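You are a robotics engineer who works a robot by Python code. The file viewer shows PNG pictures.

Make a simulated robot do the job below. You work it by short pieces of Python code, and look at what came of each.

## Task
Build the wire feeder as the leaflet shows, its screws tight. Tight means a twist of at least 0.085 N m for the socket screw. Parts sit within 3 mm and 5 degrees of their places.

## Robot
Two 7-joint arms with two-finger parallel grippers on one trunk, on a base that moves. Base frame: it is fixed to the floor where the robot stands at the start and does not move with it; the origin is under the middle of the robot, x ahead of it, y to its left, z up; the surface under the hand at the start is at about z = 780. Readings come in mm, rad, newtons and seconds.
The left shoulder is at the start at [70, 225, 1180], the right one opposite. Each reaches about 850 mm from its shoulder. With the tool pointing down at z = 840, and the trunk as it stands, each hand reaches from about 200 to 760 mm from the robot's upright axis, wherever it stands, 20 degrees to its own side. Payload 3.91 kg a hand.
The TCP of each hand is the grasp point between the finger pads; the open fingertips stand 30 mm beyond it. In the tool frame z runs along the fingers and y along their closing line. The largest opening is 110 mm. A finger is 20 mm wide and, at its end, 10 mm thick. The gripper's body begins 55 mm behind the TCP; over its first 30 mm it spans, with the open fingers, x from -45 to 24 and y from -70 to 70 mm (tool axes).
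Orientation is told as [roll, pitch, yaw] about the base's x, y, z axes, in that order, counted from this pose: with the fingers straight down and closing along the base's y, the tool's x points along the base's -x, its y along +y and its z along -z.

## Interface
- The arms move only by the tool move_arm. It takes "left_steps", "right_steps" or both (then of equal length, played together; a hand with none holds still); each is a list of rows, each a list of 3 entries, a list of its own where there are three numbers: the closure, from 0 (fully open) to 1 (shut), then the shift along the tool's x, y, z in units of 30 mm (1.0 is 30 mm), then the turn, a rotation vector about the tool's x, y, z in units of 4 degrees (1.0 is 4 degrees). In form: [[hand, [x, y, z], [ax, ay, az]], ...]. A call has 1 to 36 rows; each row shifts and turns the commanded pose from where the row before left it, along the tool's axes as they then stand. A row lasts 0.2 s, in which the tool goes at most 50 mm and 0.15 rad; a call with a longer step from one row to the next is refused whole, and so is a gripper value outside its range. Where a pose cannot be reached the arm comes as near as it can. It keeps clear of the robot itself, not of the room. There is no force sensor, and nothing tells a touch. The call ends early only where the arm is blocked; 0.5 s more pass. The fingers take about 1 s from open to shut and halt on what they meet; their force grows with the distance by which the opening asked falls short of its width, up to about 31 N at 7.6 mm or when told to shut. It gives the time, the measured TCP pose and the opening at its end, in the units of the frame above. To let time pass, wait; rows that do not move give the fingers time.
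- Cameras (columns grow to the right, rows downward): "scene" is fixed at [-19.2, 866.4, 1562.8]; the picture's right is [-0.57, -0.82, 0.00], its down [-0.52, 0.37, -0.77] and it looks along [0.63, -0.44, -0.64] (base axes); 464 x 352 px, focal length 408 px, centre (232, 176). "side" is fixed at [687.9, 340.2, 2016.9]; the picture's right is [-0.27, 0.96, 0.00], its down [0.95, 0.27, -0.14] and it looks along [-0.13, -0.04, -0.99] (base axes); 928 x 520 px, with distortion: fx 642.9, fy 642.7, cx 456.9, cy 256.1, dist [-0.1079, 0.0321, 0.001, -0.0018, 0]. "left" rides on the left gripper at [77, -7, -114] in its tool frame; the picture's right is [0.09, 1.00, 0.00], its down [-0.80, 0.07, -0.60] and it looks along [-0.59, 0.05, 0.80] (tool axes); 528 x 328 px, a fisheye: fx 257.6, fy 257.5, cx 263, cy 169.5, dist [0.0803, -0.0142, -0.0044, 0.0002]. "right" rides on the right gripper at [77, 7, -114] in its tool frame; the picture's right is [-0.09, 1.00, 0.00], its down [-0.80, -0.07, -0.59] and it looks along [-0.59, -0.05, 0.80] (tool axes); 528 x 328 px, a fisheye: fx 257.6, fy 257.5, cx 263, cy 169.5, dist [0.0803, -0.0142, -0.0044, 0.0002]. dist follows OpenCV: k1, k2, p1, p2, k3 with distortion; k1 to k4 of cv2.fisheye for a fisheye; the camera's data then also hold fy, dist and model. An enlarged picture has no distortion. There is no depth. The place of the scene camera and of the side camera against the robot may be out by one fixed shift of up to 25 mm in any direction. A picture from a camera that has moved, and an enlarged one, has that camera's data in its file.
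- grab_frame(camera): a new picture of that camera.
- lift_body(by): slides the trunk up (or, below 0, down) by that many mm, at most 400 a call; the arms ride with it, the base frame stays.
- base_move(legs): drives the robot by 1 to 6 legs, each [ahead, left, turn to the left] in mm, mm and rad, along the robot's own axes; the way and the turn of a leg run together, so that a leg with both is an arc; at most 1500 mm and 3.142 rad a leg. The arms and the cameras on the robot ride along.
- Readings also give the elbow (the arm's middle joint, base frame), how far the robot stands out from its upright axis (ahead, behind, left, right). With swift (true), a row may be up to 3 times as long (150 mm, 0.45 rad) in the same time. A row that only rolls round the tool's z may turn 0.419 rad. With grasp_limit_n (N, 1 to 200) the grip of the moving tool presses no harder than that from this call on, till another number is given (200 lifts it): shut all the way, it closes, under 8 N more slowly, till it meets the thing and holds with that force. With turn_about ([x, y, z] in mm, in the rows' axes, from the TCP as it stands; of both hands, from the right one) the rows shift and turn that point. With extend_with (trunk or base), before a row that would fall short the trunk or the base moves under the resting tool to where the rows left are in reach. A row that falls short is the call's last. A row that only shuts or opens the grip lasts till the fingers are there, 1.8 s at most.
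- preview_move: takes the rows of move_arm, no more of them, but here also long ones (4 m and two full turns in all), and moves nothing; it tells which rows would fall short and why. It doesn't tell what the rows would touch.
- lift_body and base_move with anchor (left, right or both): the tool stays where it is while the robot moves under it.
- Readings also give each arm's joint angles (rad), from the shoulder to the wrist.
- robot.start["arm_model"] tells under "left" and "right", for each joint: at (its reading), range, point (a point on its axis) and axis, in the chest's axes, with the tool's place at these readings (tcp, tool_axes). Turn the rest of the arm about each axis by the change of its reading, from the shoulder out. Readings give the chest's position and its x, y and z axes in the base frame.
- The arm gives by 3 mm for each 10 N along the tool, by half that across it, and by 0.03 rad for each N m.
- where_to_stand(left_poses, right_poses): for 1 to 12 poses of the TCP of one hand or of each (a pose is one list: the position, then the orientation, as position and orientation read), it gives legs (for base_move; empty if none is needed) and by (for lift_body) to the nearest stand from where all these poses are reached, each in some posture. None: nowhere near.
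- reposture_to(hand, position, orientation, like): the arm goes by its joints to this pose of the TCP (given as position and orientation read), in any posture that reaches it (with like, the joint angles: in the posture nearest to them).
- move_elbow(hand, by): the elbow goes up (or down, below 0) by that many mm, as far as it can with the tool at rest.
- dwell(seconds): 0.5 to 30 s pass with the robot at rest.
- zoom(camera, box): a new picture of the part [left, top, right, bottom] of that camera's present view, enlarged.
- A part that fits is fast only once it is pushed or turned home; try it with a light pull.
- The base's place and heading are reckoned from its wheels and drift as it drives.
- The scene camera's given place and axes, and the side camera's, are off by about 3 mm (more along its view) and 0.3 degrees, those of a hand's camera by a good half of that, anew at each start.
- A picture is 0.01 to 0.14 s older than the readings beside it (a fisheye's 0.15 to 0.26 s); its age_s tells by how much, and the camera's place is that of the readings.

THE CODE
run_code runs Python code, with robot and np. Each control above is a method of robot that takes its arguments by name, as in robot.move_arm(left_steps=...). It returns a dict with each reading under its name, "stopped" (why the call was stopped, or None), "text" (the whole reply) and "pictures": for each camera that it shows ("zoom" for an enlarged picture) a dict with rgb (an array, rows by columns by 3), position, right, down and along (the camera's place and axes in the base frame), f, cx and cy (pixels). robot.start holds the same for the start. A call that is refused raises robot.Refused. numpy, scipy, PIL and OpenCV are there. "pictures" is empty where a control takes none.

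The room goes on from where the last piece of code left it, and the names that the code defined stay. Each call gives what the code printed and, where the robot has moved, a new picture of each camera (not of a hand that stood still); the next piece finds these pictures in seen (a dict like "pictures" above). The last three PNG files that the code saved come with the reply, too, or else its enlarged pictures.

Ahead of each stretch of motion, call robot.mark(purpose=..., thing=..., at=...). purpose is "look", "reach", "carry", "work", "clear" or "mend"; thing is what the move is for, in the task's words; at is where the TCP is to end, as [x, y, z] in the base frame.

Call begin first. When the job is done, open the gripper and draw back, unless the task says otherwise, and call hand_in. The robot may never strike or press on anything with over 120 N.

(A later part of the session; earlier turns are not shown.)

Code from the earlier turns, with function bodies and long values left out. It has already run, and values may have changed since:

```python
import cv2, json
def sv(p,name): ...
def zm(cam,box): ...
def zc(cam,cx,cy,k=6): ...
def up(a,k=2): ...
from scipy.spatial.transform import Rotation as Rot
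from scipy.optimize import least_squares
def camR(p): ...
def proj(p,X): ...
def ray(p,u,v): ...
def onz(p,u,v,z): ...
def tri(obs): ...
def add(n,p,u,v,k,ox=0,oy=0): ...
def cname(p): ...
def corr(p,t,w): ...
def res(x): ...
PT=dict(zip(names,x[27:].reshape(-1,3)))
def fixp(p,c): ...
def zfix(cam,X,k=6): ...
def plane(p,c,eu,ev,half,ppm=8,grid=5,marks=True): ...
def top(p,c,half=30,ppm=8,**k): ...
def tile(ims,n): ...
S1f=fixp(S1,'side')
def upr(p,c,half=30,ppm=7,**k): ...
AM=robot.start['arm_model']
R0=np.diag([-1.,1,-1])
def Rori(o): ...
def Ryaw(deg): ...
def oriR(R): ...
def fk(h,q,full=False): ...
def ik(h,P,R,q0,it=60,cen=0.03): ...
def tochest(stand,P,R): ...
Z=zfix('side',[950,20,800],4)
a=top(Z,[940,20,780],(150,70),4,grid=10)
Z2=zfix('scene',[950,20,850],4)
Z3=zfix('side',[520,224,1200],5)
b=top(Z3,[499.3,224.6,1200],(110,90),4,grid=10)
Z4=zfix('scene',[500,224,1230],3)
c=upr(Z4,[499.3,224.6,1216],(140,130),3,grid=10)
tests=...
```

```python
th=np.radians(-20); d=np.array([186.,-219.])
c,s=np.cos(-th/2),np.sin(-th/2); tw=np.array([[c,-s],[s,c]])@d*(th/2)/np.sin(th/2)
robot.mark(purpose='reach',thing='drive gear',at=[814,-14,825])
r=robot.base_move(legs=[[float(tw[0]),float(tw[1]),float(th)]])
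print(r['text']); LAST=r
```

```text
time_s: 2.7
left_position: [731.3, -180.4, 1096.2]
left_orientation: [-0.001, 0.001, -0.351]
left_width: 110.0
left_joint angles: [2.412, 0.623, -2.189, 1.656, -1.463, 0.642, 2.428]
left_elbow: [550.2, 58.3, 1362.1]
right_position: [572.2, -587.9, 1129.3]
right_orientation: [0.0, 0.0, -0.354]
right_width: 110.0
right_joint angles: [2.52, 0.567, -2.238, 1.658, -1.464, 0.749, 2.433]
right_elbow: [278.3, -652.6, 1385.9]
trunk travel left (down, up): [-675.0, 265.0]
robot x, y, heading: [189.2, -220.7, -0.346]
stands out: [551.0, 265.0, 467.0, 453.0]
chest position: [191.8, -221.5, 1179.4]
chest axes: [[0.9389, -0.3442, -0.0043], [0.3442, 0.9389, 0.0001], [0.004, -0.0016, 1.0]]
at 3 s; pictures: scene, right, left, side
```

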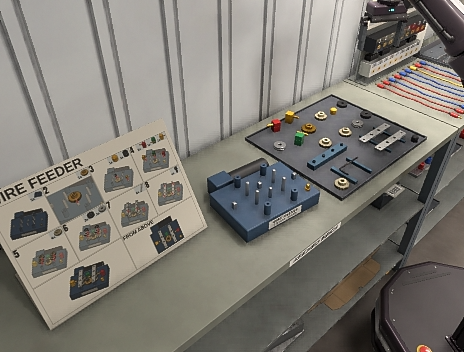

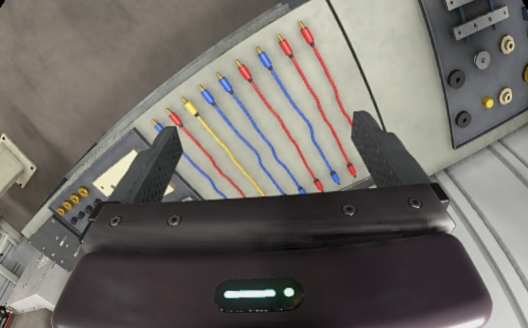

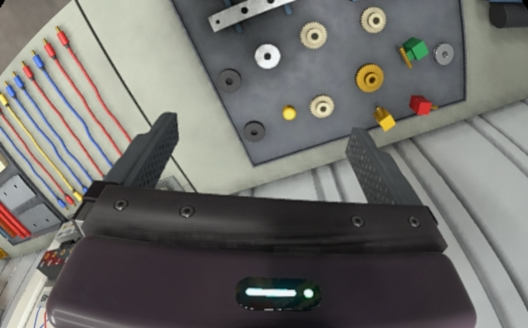

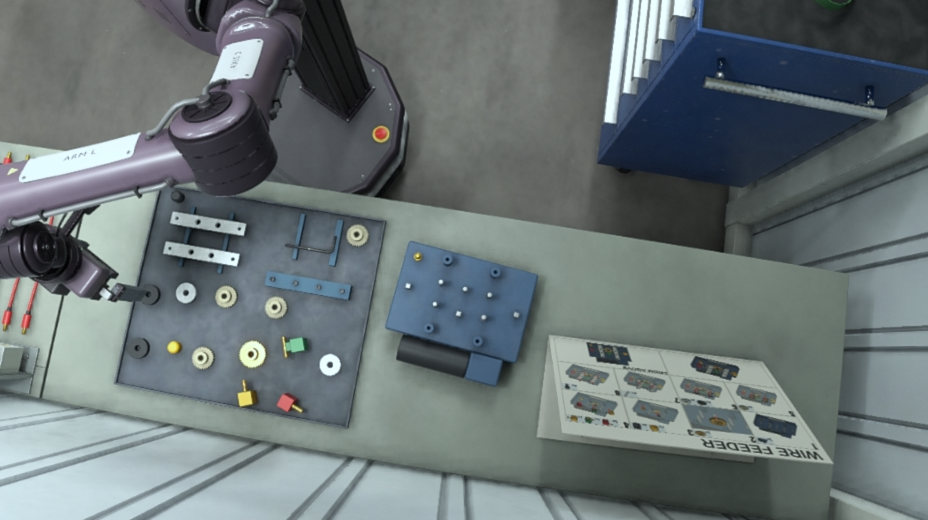

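```python
from scipy.spatial.transform import Slerp
from scipy.interpolate import PchipInterpolator
GRIP={'left':0.0,'right':0.0}
def pose(h='left',r=None):
    r=r or LAST; return np.array(r[h+'_position'],float),Rori(r[h+'_orientation'])
def cl(w): return float(np.clip(1-w/110.,0,1))
def mkrows(poses,grips):
    rows=[]
    for (P0,Ra),(P1,Rb),g in zip(poses[:-1],poses[1:],grips):
        rows.append([float(g),[float(v) for v in Ra.T@(P1-P0)/30],[float(v) for v in np.degrees(Rot.from_matrix(Ra.T@Rb).as_rotvec())/4]])
    return rows
def plan(start,wps,v=44,w=0.135,ramp=2.0,nmin=1,blend=25):
    # wps: list of (P,R); corners rounded; eased speed
    Ps=[start[0]]+[np.array(p,float) for p,_ in wps]; Rs=[start[1]]+[r for _,r in wps]
    rv=[np.zeros(3)]
    Ls=[]
    for i in range(len(wps)):
        a=np.linalg.norm(Rot.from_matrix(Rs[i+1]@Rs[i].T).as_rotvec())
        Ls.append(max(np.linalg.norm(Ps[i+1]-Ps[i])/v,a/w,1e-3))
    S=np.concatenate([[0],np.cumsum(Ls)]); sl=Slerp(S,Rot.from_matrix(np.array(Rs))); Ps=np.array(Ps)
    lin=lambda s:np.stack([np.interp(s,S,Ps[:,k]) for k in range(3)],-1)
    n=max(nmin,int(np.ceil(S[-1]+min(ramp,2*np.sqrt(S[-1]*ramp)-S[-1] if S[-1]<ramp else ramp))))
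    t=(np.arange(n*20)+.5)/20; vel=np.minimum(1,np.minimum(t,n-t)/max(min(ramp,n/2),1e-6)); s=np.concatenate([[0],np.cumsum(vel)])[::20]; s=s/s[-1]*S[-1]
    out=[]
    for si in s:
        hw=min(blend/v,si,S[-1]-si) if len(wps)>1 else 0
        out.append((lin(si+np.linspace(-hw,hw,9)).mean(0),sl(min(si,S[-1])).as_matrix()))
    return out
def show(r,h='left'):
    print('t',r['time_s'],h,r[h+'_position'],np.degrees(r[h+'_orientation']).round(2),'w',r[h+'_width'],'q',r[h+'_joint angles'],'chest z',r['chest position'][2],'STOP '+str(r['stopped']) if r['stopped'] else '')
def send(h,rows,**k):
    global LAST
    for i in range(0,len(rows),36):
        r=robot.move_arm(**{h+'_steps':rows[i:i+36]},**k); LAST=r; GRIP[h]=rows[min(i+36,len(rows))-1][0]
        if r['stopped']: print(r['text']); break
    show(r,h); return r
def mv(wps,h='left',width=None,gspan=(0,1),start=None,dry=False,kw={},**k):
    ps=plan(start or pose(h),wps,**k); n=len(ps)-1
    g0=GRIP[h]; g1=g0 if width is None else cl(width)
    gs=[g0+(g1-g0)*np.clip(((i+1)/n-gspan[0])/(gspan[1]-gspan[0]),0,1) for i in range(n)]
    rows=mkrows(ps,gs)
    if dry: print(n,'rows',robot.preview_move(**{h+'_steps':rows[:36]})['text']); return rows
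    return send(h,rows,**kw)
HY=0.7
rows=mv([([813.9,-13.9,865],Ryaw(HY))],width=46,dry=True)
```

```text
9 rows every row is in reach
at 3 s; pictures: scene, side
```

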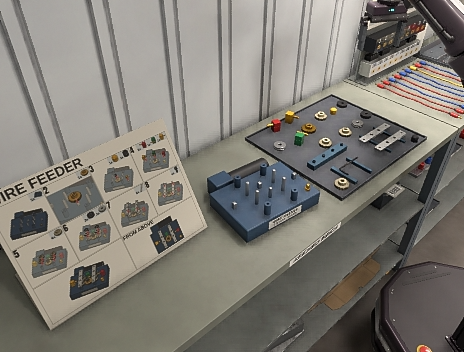

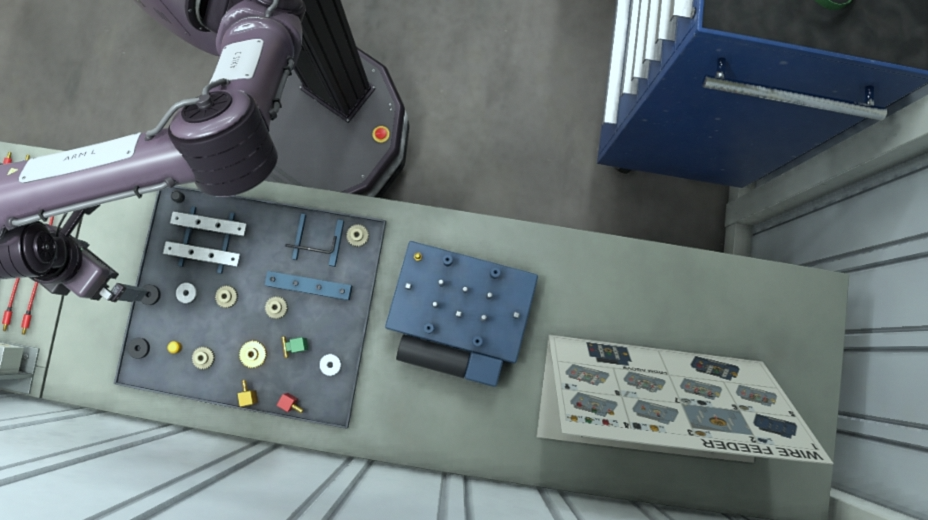

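```python
KD=np.array([0.0803,-0.0142,-0.0044,0.0002])
CAMT={}
for h in ['left','right']:
    p=robot.start['pictures'][h]; P,R=pose(h,robot.start)
    CAMT[h]=(R.T@(p['position']-P),camR(p)@R)
print(CAMT)
def fish(c):
    a=c[:2]/c[2]; r=np.linalg.norm(a); t=np.arctan(r); td=t*(1+KD@(t**np.array([2,4,6,8])))
    a=a*td/max(r,1e-9); return a[0]*257.6+263,a[1]*257.5+169.5
def hz(X,half=44,h='left',tool=False):
    P,R=pose(h); Xt=np.array(X,float) if tool else R.T@(np.array(X,float)-P)
    u,v=fish(CAMT[h][1]@(Xt-CAMT[h][0]))
    u=min(max(u,half),528-half);v=min(max(v,half),328-half)
    p=zm(h,[u-half,v-half,u+half,v+half]); return p
SHOTS={}
def keep(tag,pics,h='left'): SHOTS[tag]=dict(h=h,P=pose(h)[0],R=pose(h)[1],w=LAST[h+'_width'],pics=pics); return pics
ps=keep('high1',[hz(PT[n]) for n in ['G','g3','g4','g2','w2','k1','k2','capy','w1']]+[hz([0,s*55,25],tool=True) for s in(-1,1)])
print([round(p['f']) for p in ps])
r=mv([([813.9,-13.9,865],Ryaw(HY))],width=46)
ps2=keep('G_hover',[hz(PT['G'],50),hz([0,0,25],70,tool=True),hz(PT['g4']),hz(PT['g2']),hz(PT['green'])])
sv(tile([p['rgb'] for p in ps],4),'a.png'); sv(tile([p['rgb'] for p in ps2],3),'b.png')
```

```text
{'left': (array([  78.236,   -6.778, -114.266]), array([[ 0.088,  0.996, -0.   ],
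       [-0.799,  0.07 , -0.597],
       [-0.595,  0.053,  0.802]])), 'right': (array([  77.713,    5.887, -113.128]), array([[-0.089,  0.996, -0.   ],
       [-0.801, -0.072, -0.594],
       [-0.592, -0.053,  0.804]]))}
[1159, 1169, 1388, 1028, 1285, 1342, 1492, 1442, 742, 1339, 1367]
t 5.5 left [813.8, -14.4, 869.4] [-0.06 -0.17  0.57] w 46.3 q [1.899, 0.974, -2.238, 1.426, -1.203, 0.232, 2.367] chest z 1180.1
at 6 s; pictures: scene, left, side, b.png
```

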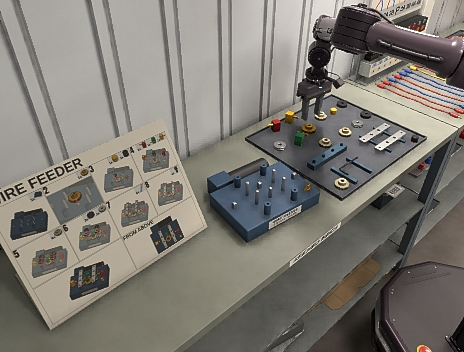

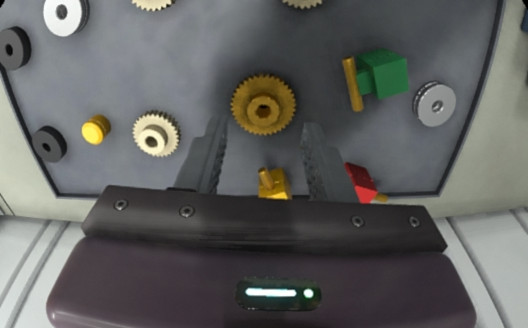

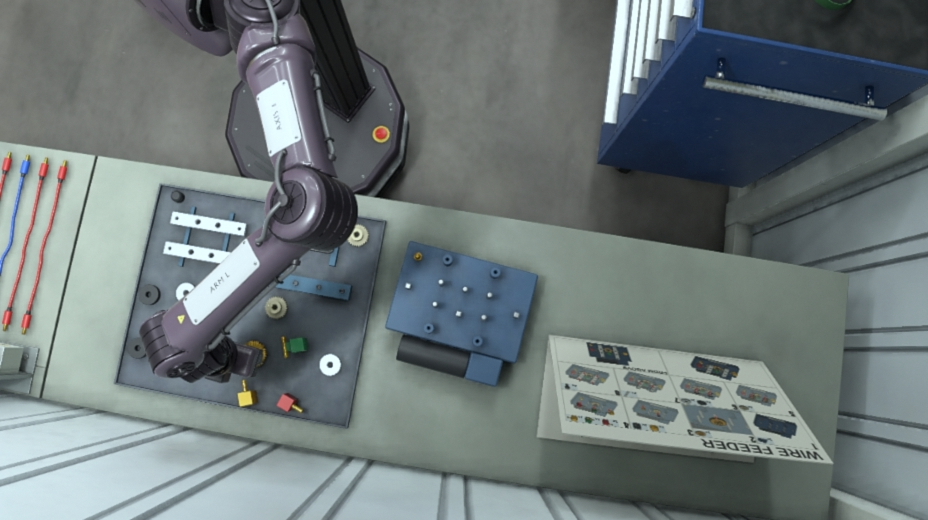

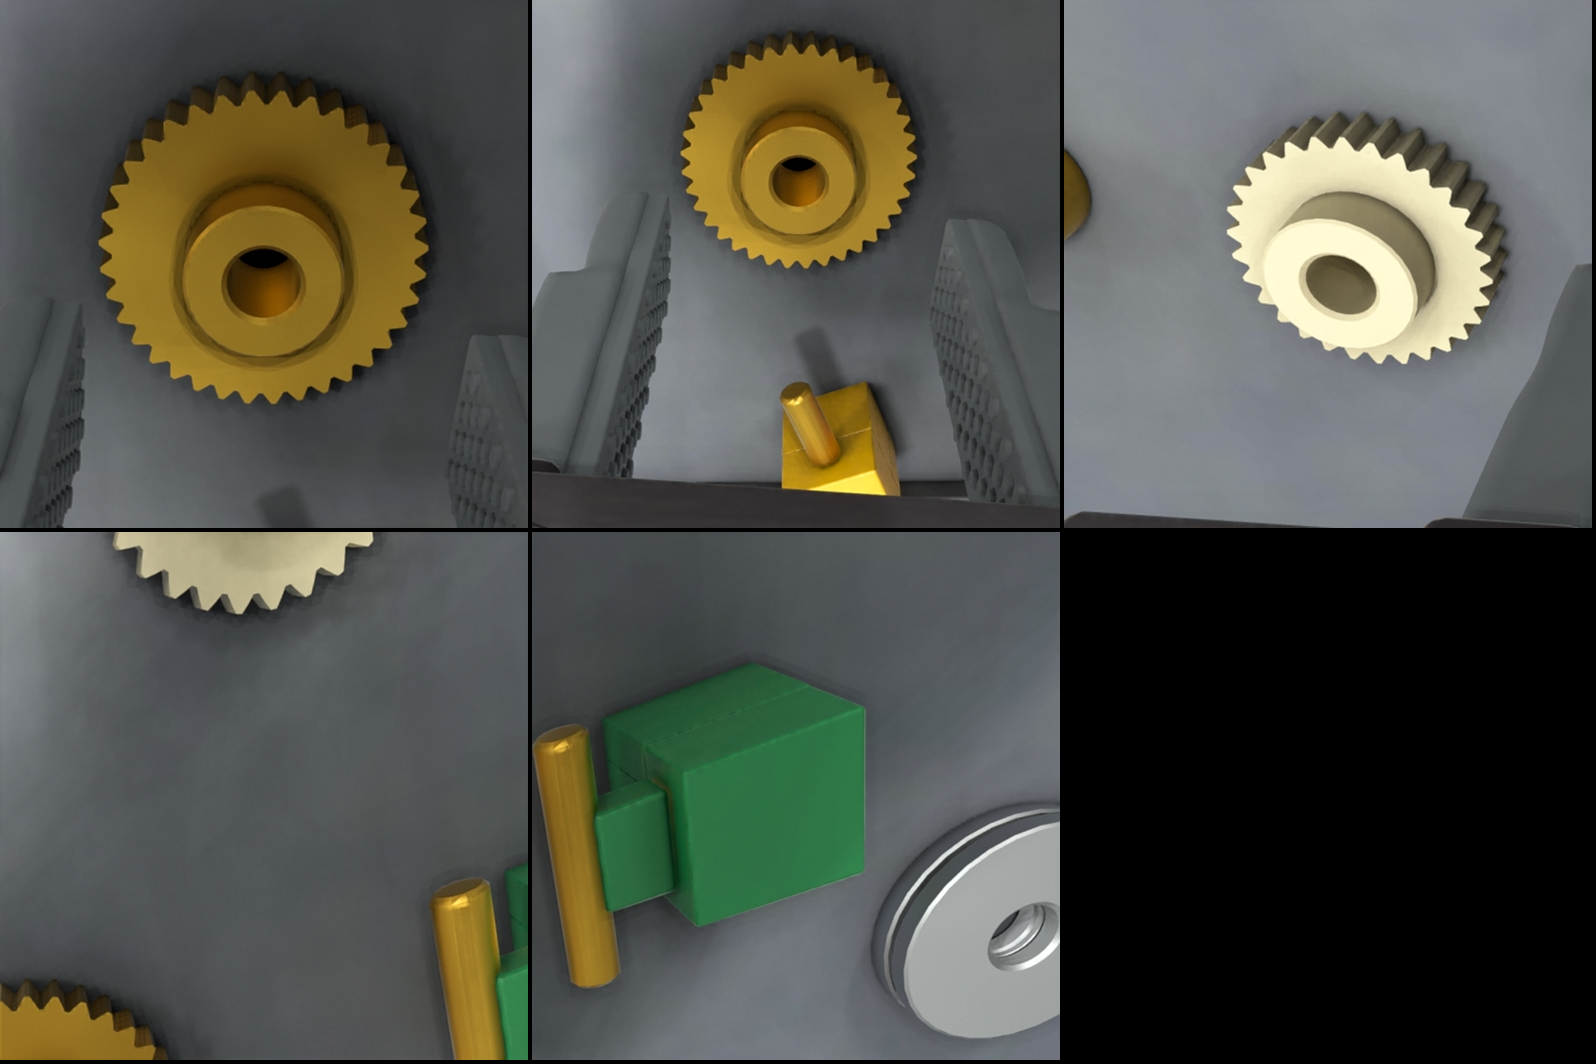

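```python
for t,s in SHOTS.items():
    p=s['pics'][0]; print(t,s['R'].T@(p['position']-s['P']),(camR(p)@s['R']).ravel().round(4), s['pics'][1]['position']-p['position'])
r=robot.grab_frame(camera='left'); print(r.keys()); print(r['text'])
p=r['pictures']['left']; print(p['position'],SHOTS['G_hover']['pics'][0]['position'],seen['left']['position'])
def fkw(r,h='left'):
    P,R=fk(h,r[h+'_joint angles']); A=np.array(r['chest axes']).T
    return A@P+r['chest position'],A@R
print(LAST['chest axes'],LAST['chest position'])
P,R=fkw(LAST); print(P,np.degrees(oriR(R)))
```

```text
high1 [  76.342   -7.153 -114.517] [ 0.086  0.996 -0.001 -0.803  0.069 -0.593 -0.59   0.052  0.806] [0. 0. 0.]
G_hover [  75.85    -8.953 -114.219] [ 0.087  0.996 -0.002 -0.801  0.069 -0.595 -0.592  0.053  0.804] [0. 0. 0.]
dict_keys(['stopped', 'text', 'taken', 'pictures'])
taken
[737.7 -24.  983.4] [737.7 -24.  983.4] [737.7 -24.  983.4]
[[0.9389, -0.3441, -0.0042], [0.3441, 0.9389, -0.0008], [0.0042, -0.0007, 1.0]] [191.3, -221.6, 1180.1]
[809.677 -14.532 869.91 ] [-0.043 -0.288  0.567]
at 6 s; pictures: none, as the robot has not moved
```

```python
from scipy.ndimage import map_coordinates
def orth(M): U,_,Vt=np.linalg.svd(M); return U@Vt
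HE={'left':[np.array([77.,-7,-114]),orth(sum([CAMT['left'][1]]+[camR(s['pics'][0])@s['R'] for s in SHOTS.values()]))],
    'right':[np.array([77.,7,-114]),CAMT['right'][1]]}
def inframe(p,P,R,h='left'):
    q=dict(p); q['position']=P+R@HE[h][0]; q['right'],q['down'],q['along']=HE[h][1]@R.T; return q
def intool(p,h='left'): return inframe(p,np.zeros(3),np.eye(3),h)
def circ(c,r,a0=0,a1=360,n=None,R=np.eye(3)):
    n=n or max(12,int(abs(a1-a0)/360*r*6)); a=np.radians(a0+(a1-a0)*(np.arange(n)+.5)/n)
    return np.asarray(c)+r*np.stack([np.cos(a),np.sin(a),0*a],1)@R.T, np.stack([-np.sin(a),np.cos(a),0*a],1)@R.T
def seg(a,b,n=None,m=0.08):
    a=np.asarray(a,float);b=np.asarray(b,float);L=np.linalg.norm(b-a); n=n or max(3,int(L)); t=np.linspace(m,1-m,n)[:,None]
    return a+(b-a)*t,np.tile((b-a)/L,(n,1))
def cat(*ms): return np.vstack([m[0] for m in ms]),np.vstack([m[1] for m in ms])
def xf(m,P,R): return m[0]@R.T+P,m[1]@R.T
def Rz(d): return Rot.from_euler('z',d,degrees=True).as_matrix()
def prep(p):
    if '_g' not in p:
        p['_g']=cv2.GaussianBlur(np.sqrt(p['rgb'].astype(np.float32)+20)*16,(0,0),0.8)
    return p['_g']
def search(p,m,win,mask=None,thr=2.5):
    g=prep(p); H,W=g.shape[:2]
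    uv=proj(p,m[0]); t=proj(p,m[0]+0.05*m[1])-uv; t/=np.linalg.norm(t,axis=1)[:,None]+1e-12; nrm=np.stack([t[:,1],-t[:,0]],1)
    dep=(m[0]-p['position'])@camR(p)[2]; sc=p['f']/np.maximum(dep,1); wp=max(win*np.median(sc),2.0)
    ok=(uv[:,0]>wp+3)&(uv[:,0]<W-wp-3)&(uv[:,1]>wp+3)&(uv[:,1]<H-wp-3)&(dep>0)
    if mask is not None:
        ii=np.clip(uv.astype(int),0,[W-1,H-1]); ok&=mask[ii[:,1],ii[:,0]]==0
    s=np.arange(-wp-1,wp+1.01,.5); prof=0
    for o in(-1,0,1):
        q=(uv[:,None]+s[None,:,None]*nrm[:,None]+o*t[:,None]-.5).astype(np.float32)
        prof=prof+cv2.remap(g,q[...,0],q[...,1],cv2.INTER_LINEAR,borderMode=cv2.BORDER_REPLICATE)/3
    gr=np.linalg.norm(prof[:,2:]-prof[:,:-2],axis=2)/1.7; s=s[1:-1]
    k=np.argmax((gr*(1-0.5*(s/(wp+1))**2))[:,1:-1],1)+1; i=np.arange(len(k))
    a,b,c=gr[i,k-1],gr[i,k],gr[i,k+1]; den=a-2*b+c
    d=s[k]+.5*np.clip(np.where(den<-1e-6,.5*(a-c)/np.minimum(den,-1e-6),0),-1,1)
    ok&=(b>thr)&(b>=a)&(b>=c)
    return dict(ok=ok,pt=uv+d[:,None]*nrm,n=nrm,w=np.minimum(b/8,1)**.5,sc=sc)
def fit(fn,x0,sig,wins=(1.5,1.0,0.6,0.4),s0=0.12,thr=2.5):
    # fn(x) -> list of (picture, model, mask)
    x0=np.array(x0,float); x=x0.copy(); sig=np.array(sig,float)
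    for w in wins:
        E=[search(p,m,w,k,thr) for p,m,k in fn(x)]
        def rs(y):
            out=[(y-x0)/sig]
            for (p,m,k),e in zip(fn(y),E):
                o=e['ok']; d=((proj(p,m[0][o])-e['pt'][o])*e['n'][o]).sum(1)/e['sc'][o]
                c=max(w/4,.08); d=np.sign(d)*c*np.sqrt(np.log1p((d/c)**2))
                out.append(d*e['w'][o]/s0/2)
            return np.concatenate(out)
        so=least_squares(rs,x,x_scale=sig,diff_step=None,max_nfev=15); x=so.x
    r=so.fun[len(x):]*s0*2; 
    sd=np.sqrt(np.diag(np.linalg.pinv(so.jac.T@so.jac)))
    return x,dict(n=len(r),rms=round(float(np.sqrt(np.mean(r**2))),3) if len(r) else 0,sd=sd)
def draw(p,m,k=2,col=(255,0,0),im=None,mask=None):
    im=up(p['rgb'],k).copy() if im is None else im
    H,W=p['rgb'].shape[:2]
    for u,v in proj(p,m[0]):
        if 0<=u<W and 0<=v<H and (mask is None or mask[int(v),int(u)]==0): cv2.circle(im,(int(round((u*k-.5)*16)),int(round((v*k-.5)*16))),16,col,-1,cv2.LINE_AA,4)
    return im
def fingers(w):
    ms=[]
    for s in(-1,1):
        y=s*w/2
        ms+=[seg([10,y,30],[-10,y,30]),seg([10,y,30],[10,y,-10]),seg([-10,y,30],[-10,y,-10]),seg([10,y,30],[10,y+s*10,30])]
    return cat(*ms)
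pf=[hz([0,s*25,20],36,tool=True) for s in(-1,1)]; SHOTS['G_hover']['pics']+=pf
ims=[draw(intool(p),fingers(46.3),1.5) for p in pf]+[draw(intool(p),fingers(110),1.5) for p in SHOTS['high1']['pics'][-2:]]
sv(tile(ims,2),'a.png')
```

```text
at 6 s; pictures: a.png
```

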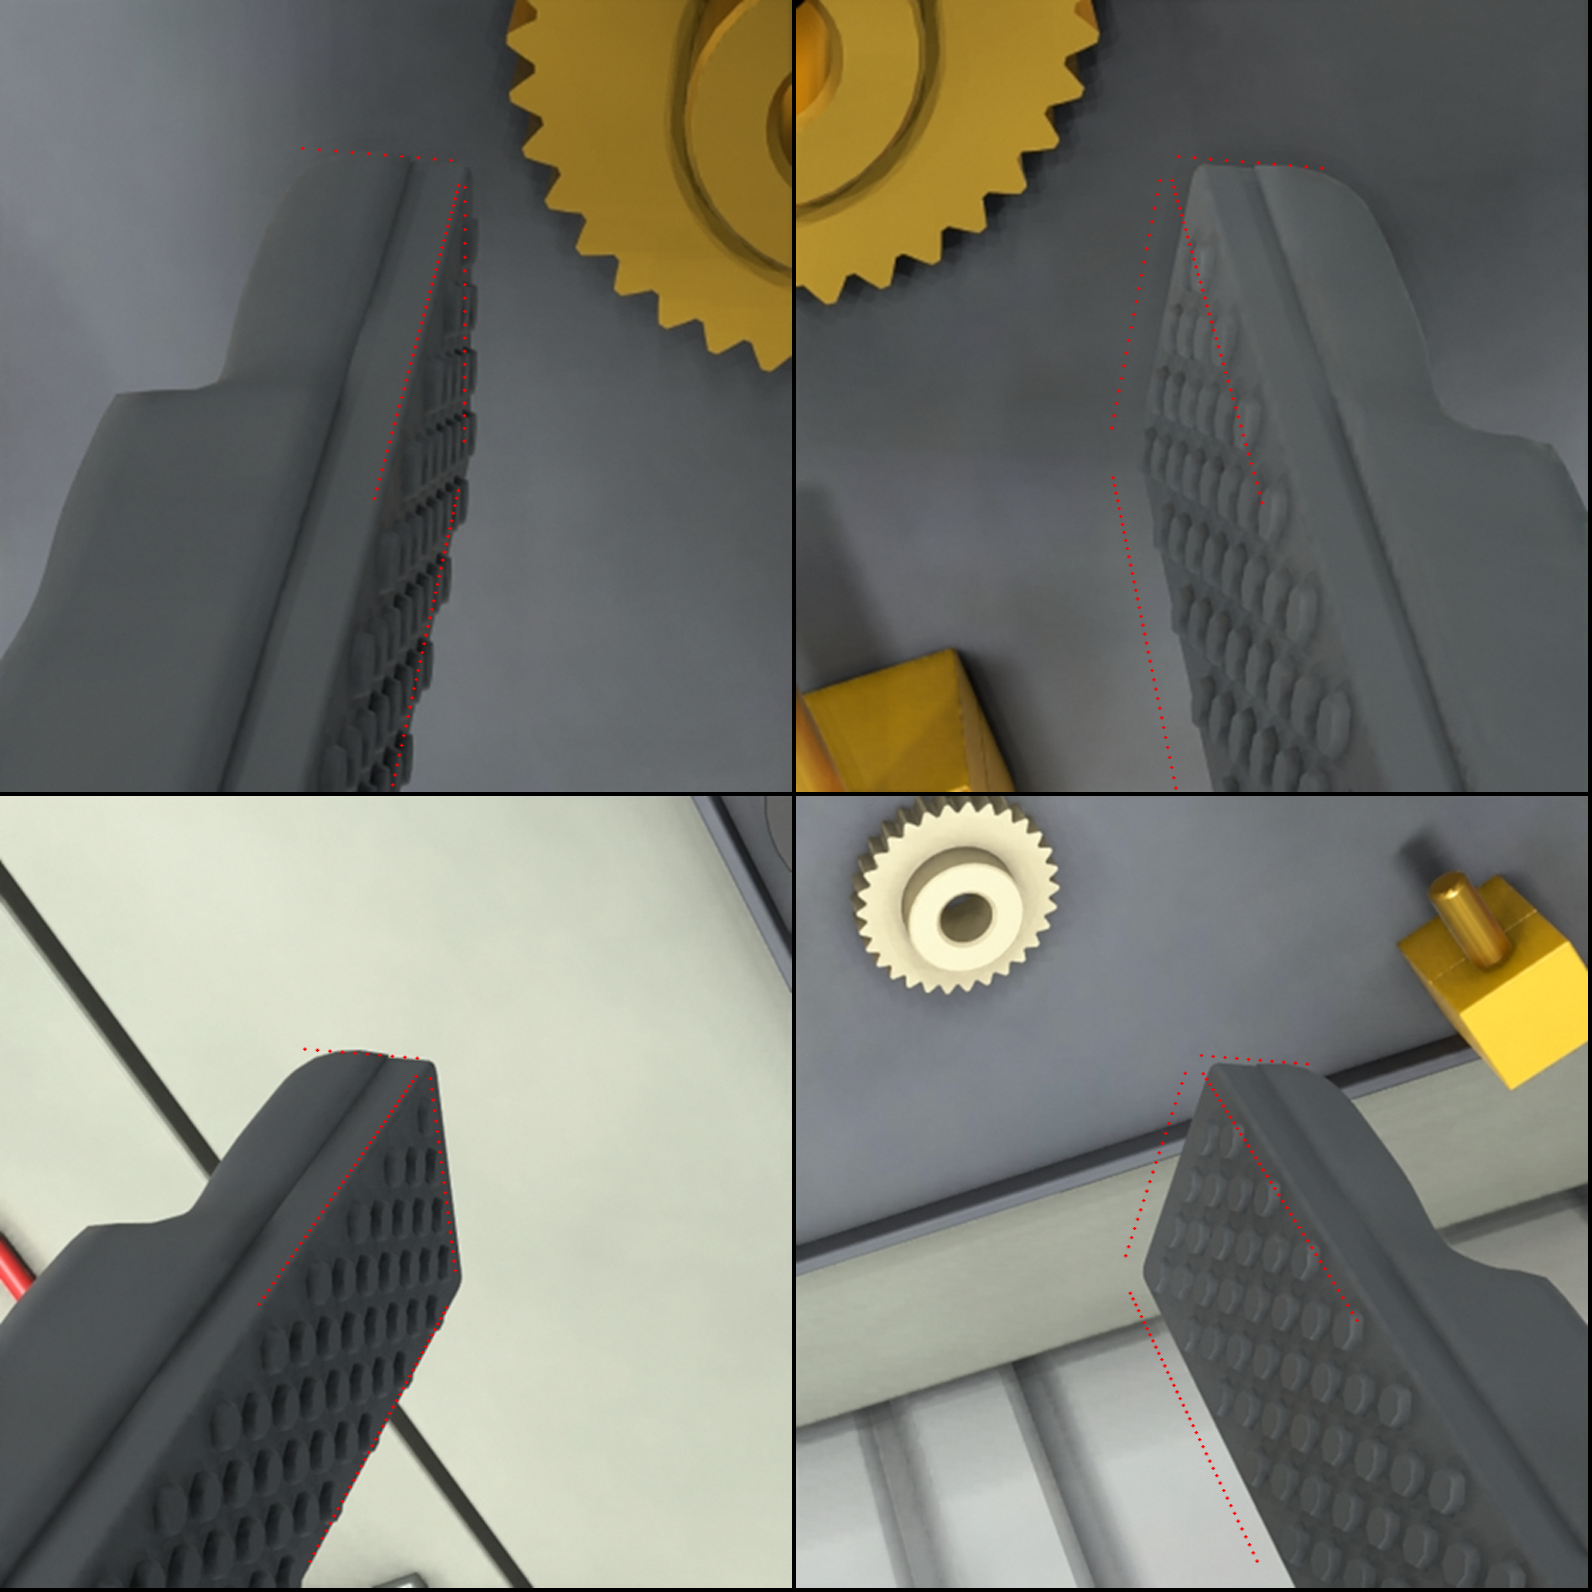

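```python
HE0=[HE['left'][0].copy(),HE['left'][1].copy()]
def withhe(p,x):
    q=dict(p); prep(p); q['_g']=p['_g']; q['position']=HE0[0]+x[:3]; q['right'],q['down'],q['along']=HE0[1]@Rot.from_rotvec(x[3:6]).as_matrix(); return q
def fsil(s,w,x):
    y=s*(w/2+x[6])
    return cat(seg([9,y,30+x[7]],[-9,y,30+x[7]],30),seg([-10-x[8],y,28],[-10-x[8],y,-5],40),seg([10+x[8],y+s*1,30+x[7]],[10+x[8],y+s*3.5,30+x[7]],10))
hp=SHOTS['high1']['pics'][-2:]
def fn(x): return [(withhe(hp[0],x),fsil(-1,110,x),None),(withhe(hp[1],x),fsil(1,110,x),None),(withhe(pf[1],x),fsil(1,46.1,x),None),(withhe(pf[0],x),fsil(-1,46.1,x),None)]
x,info=fit(fn,[0,-1,0,0,0,0,.3,0,0],[1.5,1.5,1.5,.003,.003,.003,.4,.2,.2],wins=(1.2,.8,.5,.4),thr=1.5); print(x,info)
sv(tile([draw(p,m,1.5) for p,m,k in fn(x)],2),'a.png'); XHE=x
```

```text
[ 0.283 -1.546 -0.69   0.001 -0.     0.003  0.895  0.012 -0.254] {'n': 273, 'rms': 0.059, 'sd': array([0.362, 0.281, 0.353, 0.001, 0.003, 0.001, 0.068, 0.198, 0.047])}
at 6 s; pictures: a.png
```

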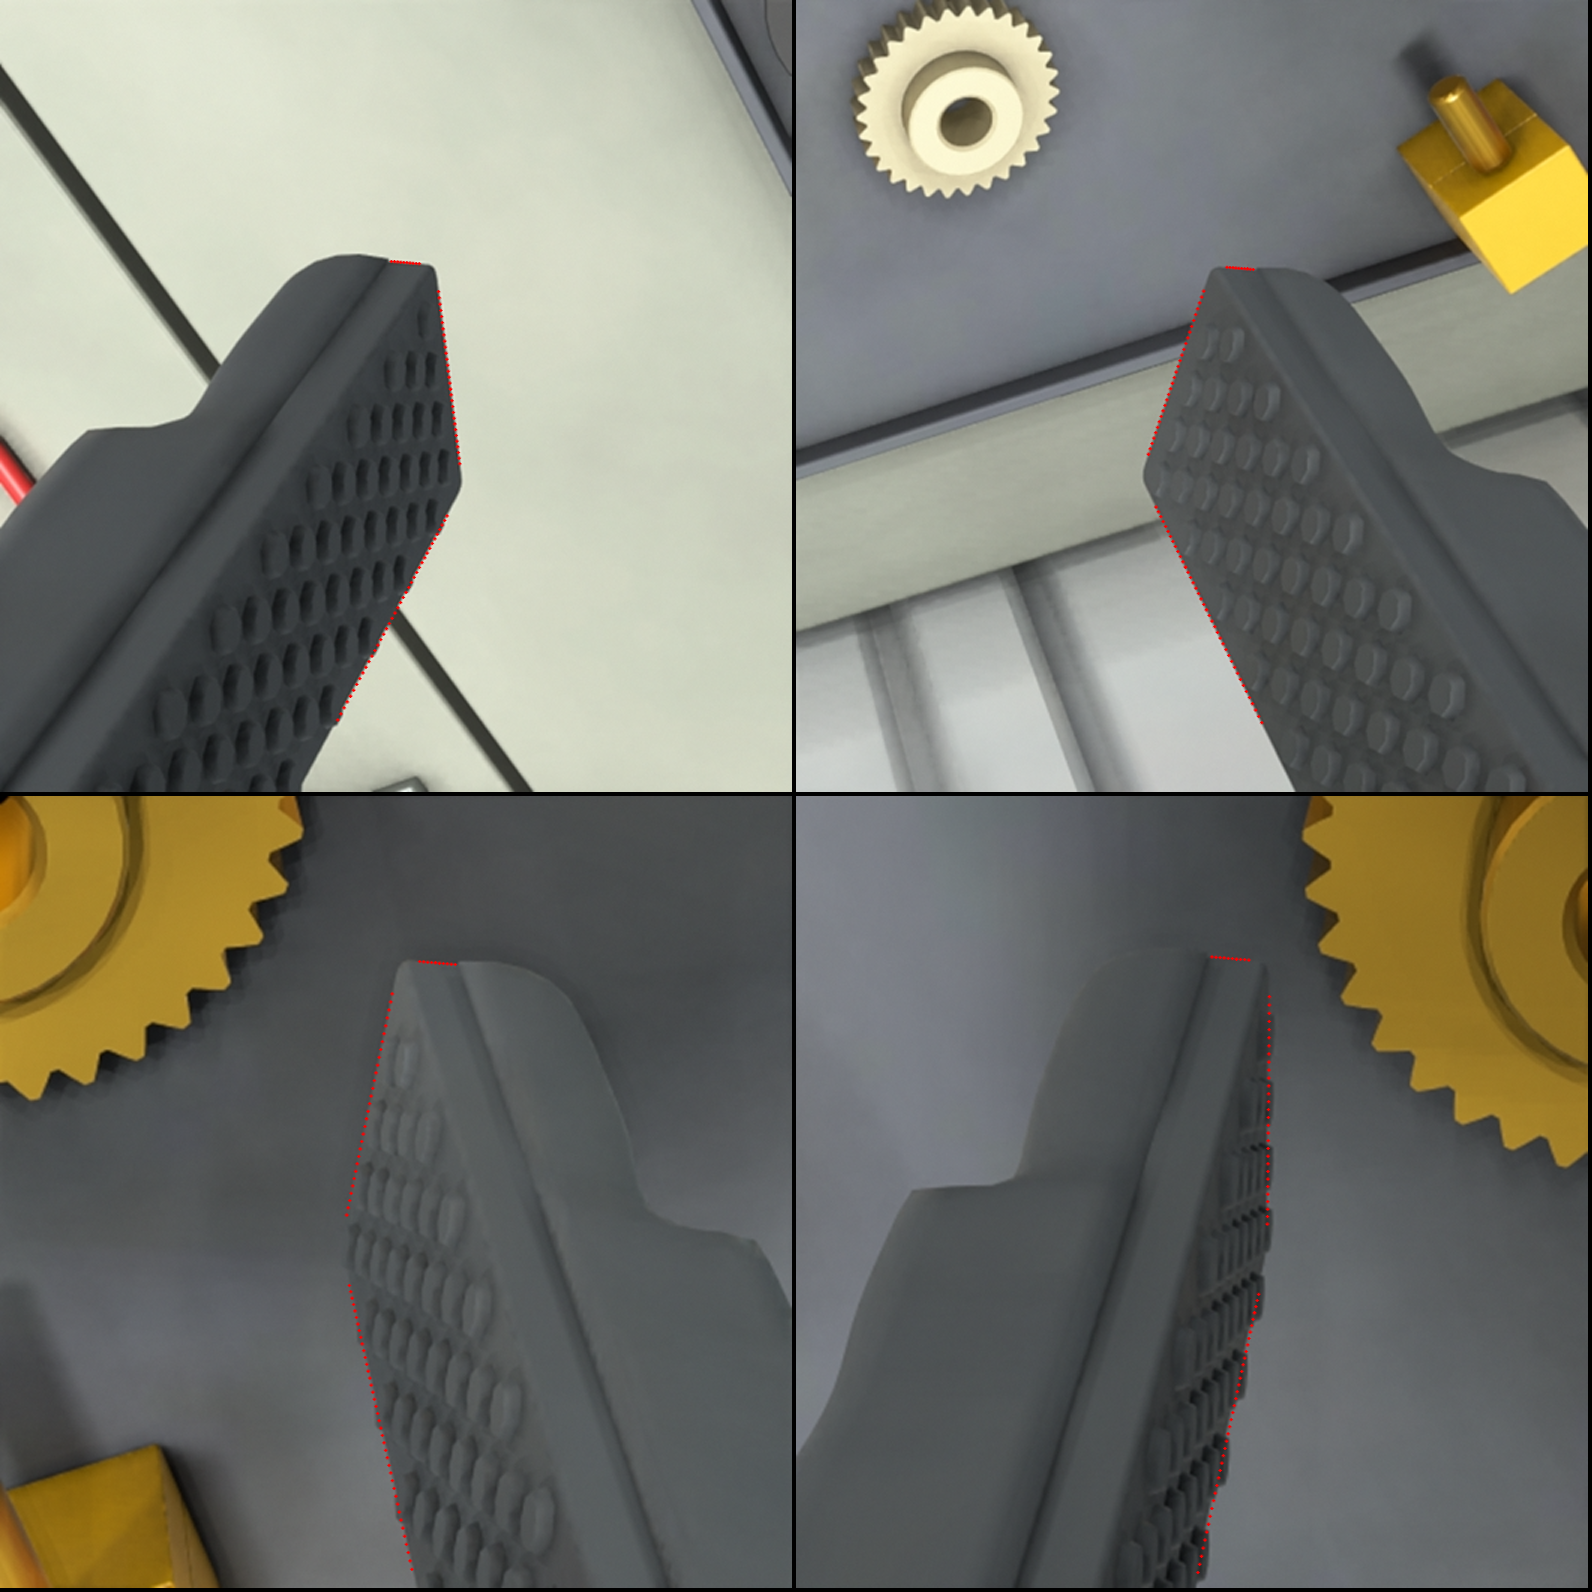

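```python
HE['left']=[HE0[0]+XHE[:3],HE0[1]@Rot.from_rotvec(XHE[3:6]).as_matrix()]
def hullmask(p,pts,m=None,grow=3):
    m=np.zeros(p['rgb'].shape[:2],np.uint8) if m is None else m
    uv=np.clip(proj(p,pts),-5000,5000); hl=cv2.convexHull(uv.astype(np.int32)); cv2.fillConvexPoly(m,hl,255); cv2.polylines(m,[hl],True,255,2*grow); return m
def box(x,y,z): return np.array([[a,b,c] for a in x for b in y for c in z],float)
def cyl(c,r,z0,z1): a=np.linspace(0,2*np.pi,24); return np.array([[c[0]+r*np.cos(t),c[1]+r*np.sin(t),z] for t in a for z in(z0,z1)])
def handmask(p,w,extra=(),h='left'):
    q=intool(p,h); m=None
    for s in(-1,1):
        m=hullmask(q,box([-10,10],[s*(w/2),s*(w/2+10.5)],[30,0]),m); m=hullmask(q,box([-10,10],[s*w/2,s*(w/2+16.5)],[6,-56]),m)
    m=hullmask(q,box([-24,24],[-58,58],[-54,-75]),m)
    for e in extra: m=hullmask(q,e,m)
    return m
def gearm(N,rt,rr,ph,tipw=.16,rootw=.16):
    # tooth centre at angle ph (deg); flanks only
    P=[];T=[]; pit=2*np.pi/N
    for k in range(N):
        a=np.radians(ph)+k*pit
        for s in(-1,1):
            a1=a+s*pit*tipw/2;a2=a+s*pit*(1-rootw)/2
            m=seg([rt*np.cos(a1),rt*np.sin(a1),0],[rr*np.cos(a2),rr*np.sin(a2),0],3,.25);P.append(m[0]);T.append(m[1])
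    return np.vstack(P),np.vstack(T)
def gphase(p,c,N,r,mask=None,R=np.eye(3)):
    a=np.linspace(0,2*np.pi,720,endpoint=False); X=np.asarray(c)+r*np.stack([np.cos(a),np.sin(a),0*a],1)@R.T
    uv=proj(p,X); H,W=p['rgb'].shape[:2]; ii=np.clip(uv.astype(int),0,[W-1,H-1]); g=p['rgb'][ii[:,1],ii[:,0]].astype(float); g=g[:,0]+g[:,1]-g[:,2]*.5
    ok=(uv[:,0]>0)&(uv[:,0]<W)&(uv[:,1]>0)&(uv[:,1]<H)
    if mask is not None: ok&=mask[ii[:,1],ii[:,0]]==0
    z=((g-g[ok].mean())*np.exp(1j*N*a))[ok].mean(); return np.degrees(np.angle(z))/N,abs(z)
def bore0(p,c,r=5.6,span=6,mask=None,R=np.eye(3),model=None):
    # coarse search of a model in its plane by edge strength
    g=prep(p); m=model or circ([0,0,0],r,n=48); m=xf(m,np.zeros(3),R); best=[]
    H,W=g.shape[:2]
    d=np.arange(-span,span+.01,.25); D=np.stack(np.meshgrid(d,d,indexing='ij'),-1).reshape(-1,2); D=np.c_[D,np.zeros(len(D))]
    X=np.asarray(c)+D[:,None]+m[0][None]; uv=proj(p,X); t=proj(p,X+.05*m[1][None])-uv; t/=np.linalg.norm(t,axis=-1,keepdims=True); n=np.stack([t[...,1],-t[...,0]],-1)
    f=lambda q:cv2.remap(g,(q[...,0]-.5).astype(np.float32),(q[...,1]-.5).astype(np.float32),cv2.INTER_LINEAR,borderMode=cv2.BORDER_REPLICATE)
    e=np.minimum(np.linalg.norm(f(uv+1.5*n)-f(uv-1.5*n),axis=-1),25)
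    if mask is not None:
        ii=np.clip(uv.astype(int),0,[W-1,H-1]); e=e*(mask[ii[...,1],ii[...,0]]==0)
    return np.asarray(c)+D[np.argmax(e.sum(1))]
s=SHOTS['G_hover']; p=inframe(s['pics'][0],s['P'],s['R'])
c=bore0(p,PT['G'],model=cat(circ([0,0,0],5.6),circ([0,0,0],11.8))); print(c)
for N in (34,35,36,37,38): print(N,gphase(p,c-[0,0,10],N,24.4))
ph=gphase(p,c-[0,0,10],36,24.4)[0]
def fn(x): return [(p,cat(xf(gearm(36,x[4],x[5],x[3]),np.array([x[0],x[1],x[2]]),np.eye(3)),circ([x[0],x[1],x[2]+x[6]],x[7])),None)]
x,info=fit(fn,[c[0],c[1],793.5,ph,25.5,23.2,10,11.7],[2,2,.05,2,.5,.5,.5,.3],wins=(.8,.5,.4)); print(x,info)
ims=[draw(*fn(x)[0][:2],1.5)]
p=inframe(s['pics'][2],s['P'],s['R']); c=bore0(p,PT['g4'],model=cat(circ([0,0,0],5.6),circ([0,0,0],11.8)))
for N in (28,29,30,31,32): print(N,gphase(p,c-[0,0,10],N,20.4))
ph=gphase(p,c-[0,0,10],30,20.4)[0]
def fn(x): return [(p,cat(xf(gearm(30,x[4],x[5],x[3]),np.array([x[0],x[1],x[2]]),np.eye(3)),circ([x[0],x[1],x[2]+x[6]],x[7])),None)]
x,info=fit(fn,[c[0],c[1],793.5,ph,21.5,19.2,10,11.7],[2,2,.05,2,.5,.5,.5,.3],wins=(.8,.5,.4)); print(x,info)
ims.append(draw(*fn(x)[0][:2],1.5)); sv(tile(ims,2),'a.png')
```

```text
[815.662 -15.189 803.539]
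34 (np.float64(-4.672959343560727), np.float64(2.15741862616403))
35 (np.float64(3.3112030798443617), np.float64(5.907379982813496))
36 (np.float64(-0.20033216736535045), np.float64(43.07915702253971))
37 (np.float64(0.13888852091875536), np.float64(9.092739563666585))
38 (np.float64(1.6341007648355081), np.float64(1.1684032142348277))
Traceback (most recent call last):
  File "code18", line 46, in <module>
    x,info=fit(fn,[c[0],c[1],793.5,ph,25.5,23.2,10,11.7],[2,2,.05,2,.5,.5,.5,.3],wins=(.8,.5,.4)); print(x,info)
           ~~~^^^^^^^^^^^^^^^^^^^^^^^^^^^^^^^^^^^^^^^^^^^^^^^^^^^^^^^^^^^^^^^^^^^^^^^^^^^^^^^^^^^
  File "code16", line 51, in fit
    so=least_squares(rs,x,x_scale=sig,diff_step=None,max_nfev=15); x=so.x
  File "code16", line 47, in rs
    o=e['ok']; d=((proj(p,m[0][o])-e['pt'][o])*e['n'][o]).sum(1)/e['sc'][o]
                          ~~~~^^^
IndexError: boolean index did not match indexed array along axis 0; size of axis is 288 but size of corresponding boolean axis is 286
at 6 s; pictures: none, as the robot has not moved
```

```python
def circ(c,r,a0=0,a1=360,n=None,R=np.eye(3)):
    n=n or max(8,int(round(abs(a1-a0)/6))); a=np.radians(a0+(a1-a0)*(np.arange(n)+.5)/n)
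    return np.asarray(c)+r*np.stack([np.cos(a),np.sin(a),0*a],1)@R.T, np.stack([-np.sin(a),np.cos(a),0*a],1)@R.T
p=inframe(s['pics'][0],s['P'],s['R'])
def fn(x): return [(p,cat(xf(gearm(36,x[4],x[5],x[3]),np.array([x[0],x[1],x[2]]),np.eye(3)),circ([x[0],x[1],x[2]+x[6]],x[7])),None)]
x,info=fit(fn,[c[0],c[1],793.5,ph,25.5,23.2,10,11.7],[2,2,.05,2,.5,.5,.5,.3],wins=(.8,.5,.4)); print(x,info)
ims=[draw(*fn(x)[0][:2],1.5)]
p=inframe(s['pics'][2],s['P'],s['R']); c=bore0(p,PT['g4'],model=cat(circ([0,0,0],5.6),circ([0,0,0],11.8)))
for N in (28,29,30,31,32): print(N,gphase(p,c-[0,0,10],N,20.4))
ph=gphase(p,c-[0,0,10],30,20.4)[0]
def fn(x): return [(p,cat(xf(gearm(30,x[4],x[5],x[3]),np.array([x[0],x[1],x[2]]),np.eye(3)),circ([x[0],x[1],x[2]+x[6]],x[7])),None)]
x,info=fit(fn,[c[0],c[1],793.5,ph,21.5,19.2,10,11.7],[2,2,.05,2,.5,.5,.5,.3],wins=(.8,.5,.4)); print(x,info)
ims.append(draw(*fn(x)[0][:2],1.5))
for n,N,rt in [('G',36,25.5),('g4',30,21.5),('g2',30,21.5)]:
    p=zfix('side',PT[n]) if n=='g2' else S1f
    c=bore0(p,PT[n],span=2,model=cat(circ([0,0,0],5.6),circ([0,0,0],11.8))); ph=gphase(p,c-[0,0,10],N,rt-1.1)[0]
    def fn(x): return [(p,xf(gearm(N,x[4],x[5],x[3]),np.array([x[0],x[1],x[2]]),np.eye(3)),None)]
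    x,info=fit(fn,[c[0],c[1],793.5,ph,rt,rt-2.3],[2,2,.05,2,.5,.5],wins=(.8,.5,.4)); print(n,x,info)
sv(tile(ims,2),'a.png')
```

```text
[815.891 -15.071 793.502  -0.244  25.942  23.875   9.408  12.152] {'n': 265, 'rms': 0.033, 'sd': array([0.032, 0.023, 0.05 , 0.049, 0.081, 0.074, 0.132, 0.041])}
28 (np.float64(-4.259552657160336), np.float64(5.328418999565814))
29 (np.float64(5.598586912878274), np.float64(14.815158709903603))
30 (np.float64(-0.9226412365696415), np.float64(64.07223636730724))
31 (np.float64(2.447575670365816), np.float64(7.857528962109738))
32 (np.float64(3.3077579170594675), np.float64(1.7544685923573358))
[ 850.801 -107.275  793.502   -0.884   21.889   19.819    9.594   12.164] {'n': 227, 'rms': 0.036, 'sd': array([0.042, 0.034, 0.05 , 0.067, 0.091, 0.085, 0.103, 0.052])}
G [812.57  -12.068 793.5     4.708  25.93   23.428] {'n': 157, 'rms': 0.157, 'sd': array([0.072, 0.087, 0.05 , 0.104, 0.19 , 0.174])}
g4 [ 848.045 -104.215  793.5     -0.976   22.208   19.296] {'n': 175, 'rms': 0.076, 'sd': array([0.036, 0.039, 0.05 , 0.077, 0.138, 0.118])}
g2 [717.522   2.777 793.5    -5.782  21.502  19.49 ] {'n': 175, 'rms': 0.029, 'sd': array([0.028, 0.03 , 0.05 , 0.066, 0.089, 0.08 ])}
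at 6 s; pictures: a.png
```

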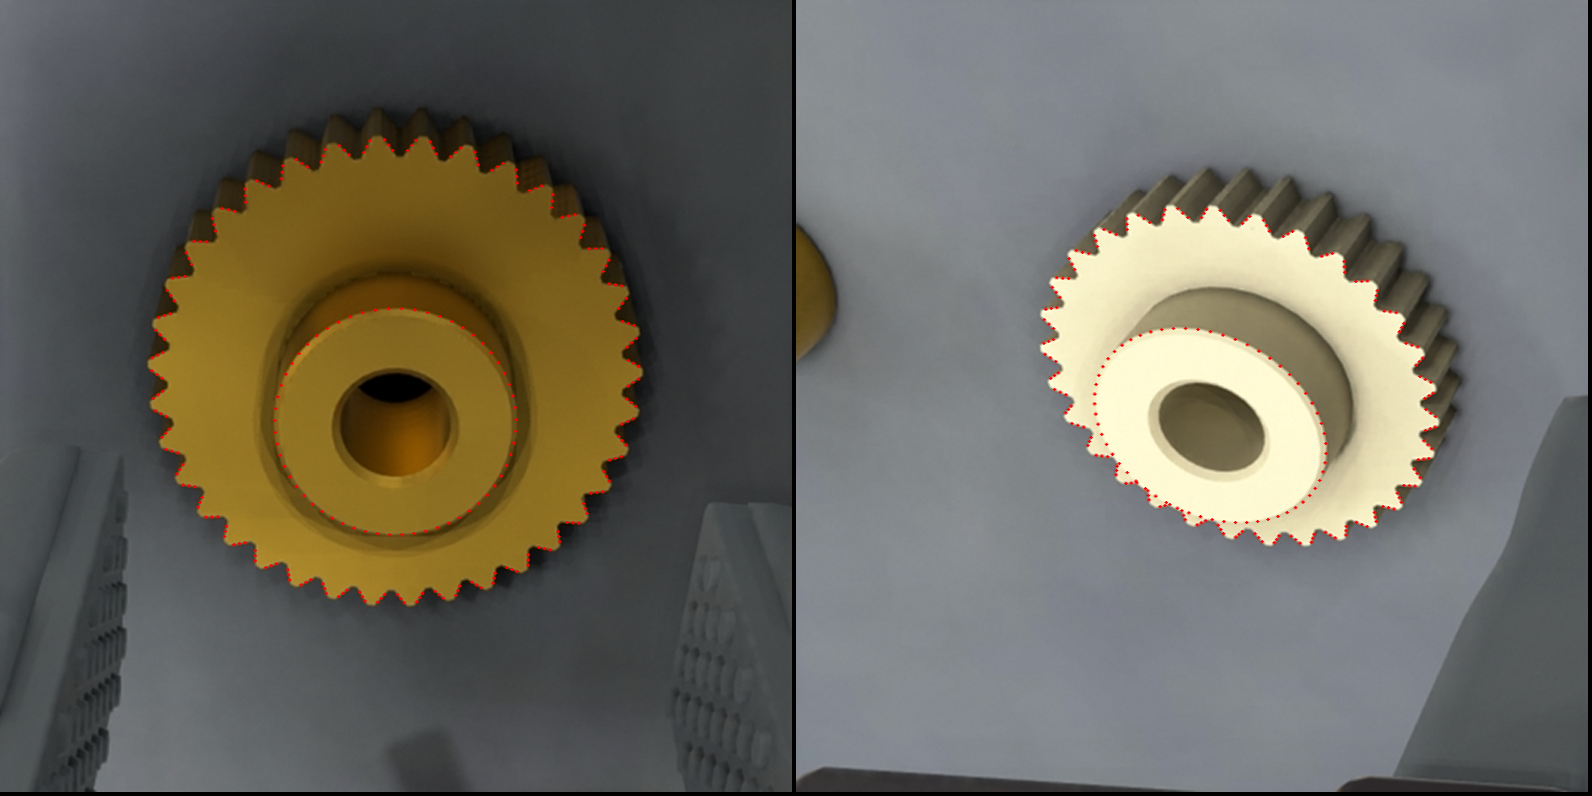

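```python
GE={'G':(36,25.5,23.5),'g':(30,21.5,19.5)}
def gmodel(kind,ph,hub=True):
    N,rt,rr=GE[kind]; m=gearm(N,rt,rr,ph)
    return cat(m,circ([0,0,9.5],12)) if hub else m
def fitgear(pics,kind,c0,masks=None,span=5,sz=3,tilt=1e-4,hub=True):
    # c0: guess of centre of the toothed top face, in the frame of pics
    N,rt,rr=GE[kind]; masks=masks or [None]*len(pics)
    c=bore0(pics[0],np.array(c0)+[0,0,9.5],span=span,mask=masks[0],model=cat(circ([0,0,0],5.6),circ([0,0,0],12)))-[0,0,9.5] if span else np.array(c0,float)
    ph=gphase(pics[0],c,N,rt-1,masks[0])[0]
    def fn(x):
        m=xf(gmodel(kind,x[3],hub),x[:3],Rot.from_rotvec([x[4],x[5],0]).as_matrix()); return [(p,m,k) for p,k in zip(pics,masks)]
    x,info=fit(fn,[*c,ph,0,0],[3,3,sz,2,tilt,tilt],wins=(.9,.7,.5,.4)); return x,info,fn(x)
for tag,items in [('G_hover',[(0,'G','G'),(2,'g4','g')]),('high1',[(0,'G','G'),(1,'g3','g'),(2,'g4','g'),(3,'g2','g')])]:
    s=SHOTS[tag]
    for i,n,k in items:
        p=inframe(s['pics'][i],s['P'],s['R']); x,info,_=fitgear([p],k,PT[n]-[0,0,8],span=7); print(tag,n,x[:4],x[:3]-PT[n]+[0,0,10],info['rms'],info['n'])
```

```text
G_hover G [814.577 -15.211 796.633  -0.244] [ 0.665 -1.272  3.094] 0.037 259
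G_hover g4 [ 848.845 -105.842  796.755   -0.881] [ 0.966 -1.995  3.255] 0.035 227
high1 G [814.586 -14.821 794.297  -0.251] [ 0.674 -0.883  0.759] 0.076 252
high1 g3 [725.18  -98.677 793.984   2.24 ] [ 0.858 -1.099  0.52 ] 0.064 229
high1 g4 [ 848.766 -105.342  794.555   -0.888] [ 0.888 -1.495  1.055] 0.057 231
high1 g2 [717.893   1.412 793.752  -5.625] [ 0.353 -1.297  0.613] 0.059 225
at 6 s; pictures: none, as the robot has not moved
```

```python
def relrows(d,h='left',dyaw=0,dR=None,width=None,start=None,**k):
    P,R=start or pose(h); R2=(dR if dR is not None else Rz(dyaw))@R
    ps=plan((P,R),[(P+np.array(d,float),R2)],**k); g=GRIP[h] if width is None else cl(width)
    return mkrows(ps,[g]*(len(ps)-1))
def grow(width): return [[cl(width),[0,0,0],[0,0,0]]]
P,R=pose()
rows=relrows(np.array([814.58,-15.21,796.63+31.7])-P,v=25)+grow(0)
r=send('left',rows)
ps=keep('G_grip',[hz([0,0,28],52,tool=True),hz(PT['g4']),hz(PT['w1']),hz(PT['green'])])
w=LAST['left_width']
P,R=pose()
p=inframe(ps[0],P,R); x,info,F=fitgear([p],'G',P-[0,0,31.7],[handmask(ps[0],w)],span=3,tilt=.01); print(x,info, R.T@(x[:3]-P))
p4=inframe(ps[1],P,R); x4,info,F4=fitgear([p4],'g',PT['g4']-[0,0,7],[handmask(ps[1],w)],span=5); print(x4[:3]-PT['g4']+[0,0,10],info)
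sv(tile([draw(F[0][0],F[0][1],2,mask=F[0][2]),up(zfix('scene',PT['G'])['rgb'],2)],2),'a.png')
```

```text
t 7.5 left [814.4, -14.3, 825.8] [-0.06  0.11  0.46] w 23.0 q [1.756, 0.963, -2.176, 1.37, -1.141, 0.19, 2.346] chest z 1181.0 
[815.328 -14.184 793.738  -0.217   0.001  -0.   ] {'n': 153, 'rms': 0.031, 'sd': array([0.154, 0.036, 0.278, 0.083, 0.005, 0.004])} [-0.993  0.141 32.06 ]
[ 1.75  -1.997  0.253] {'n': 166, 'rms': 0.027, 'sd': array([0.209, 0.164, 0.286, 0.09 , 0.   , 0.   ])}
at 8 s; pictures: scene, left, side
```

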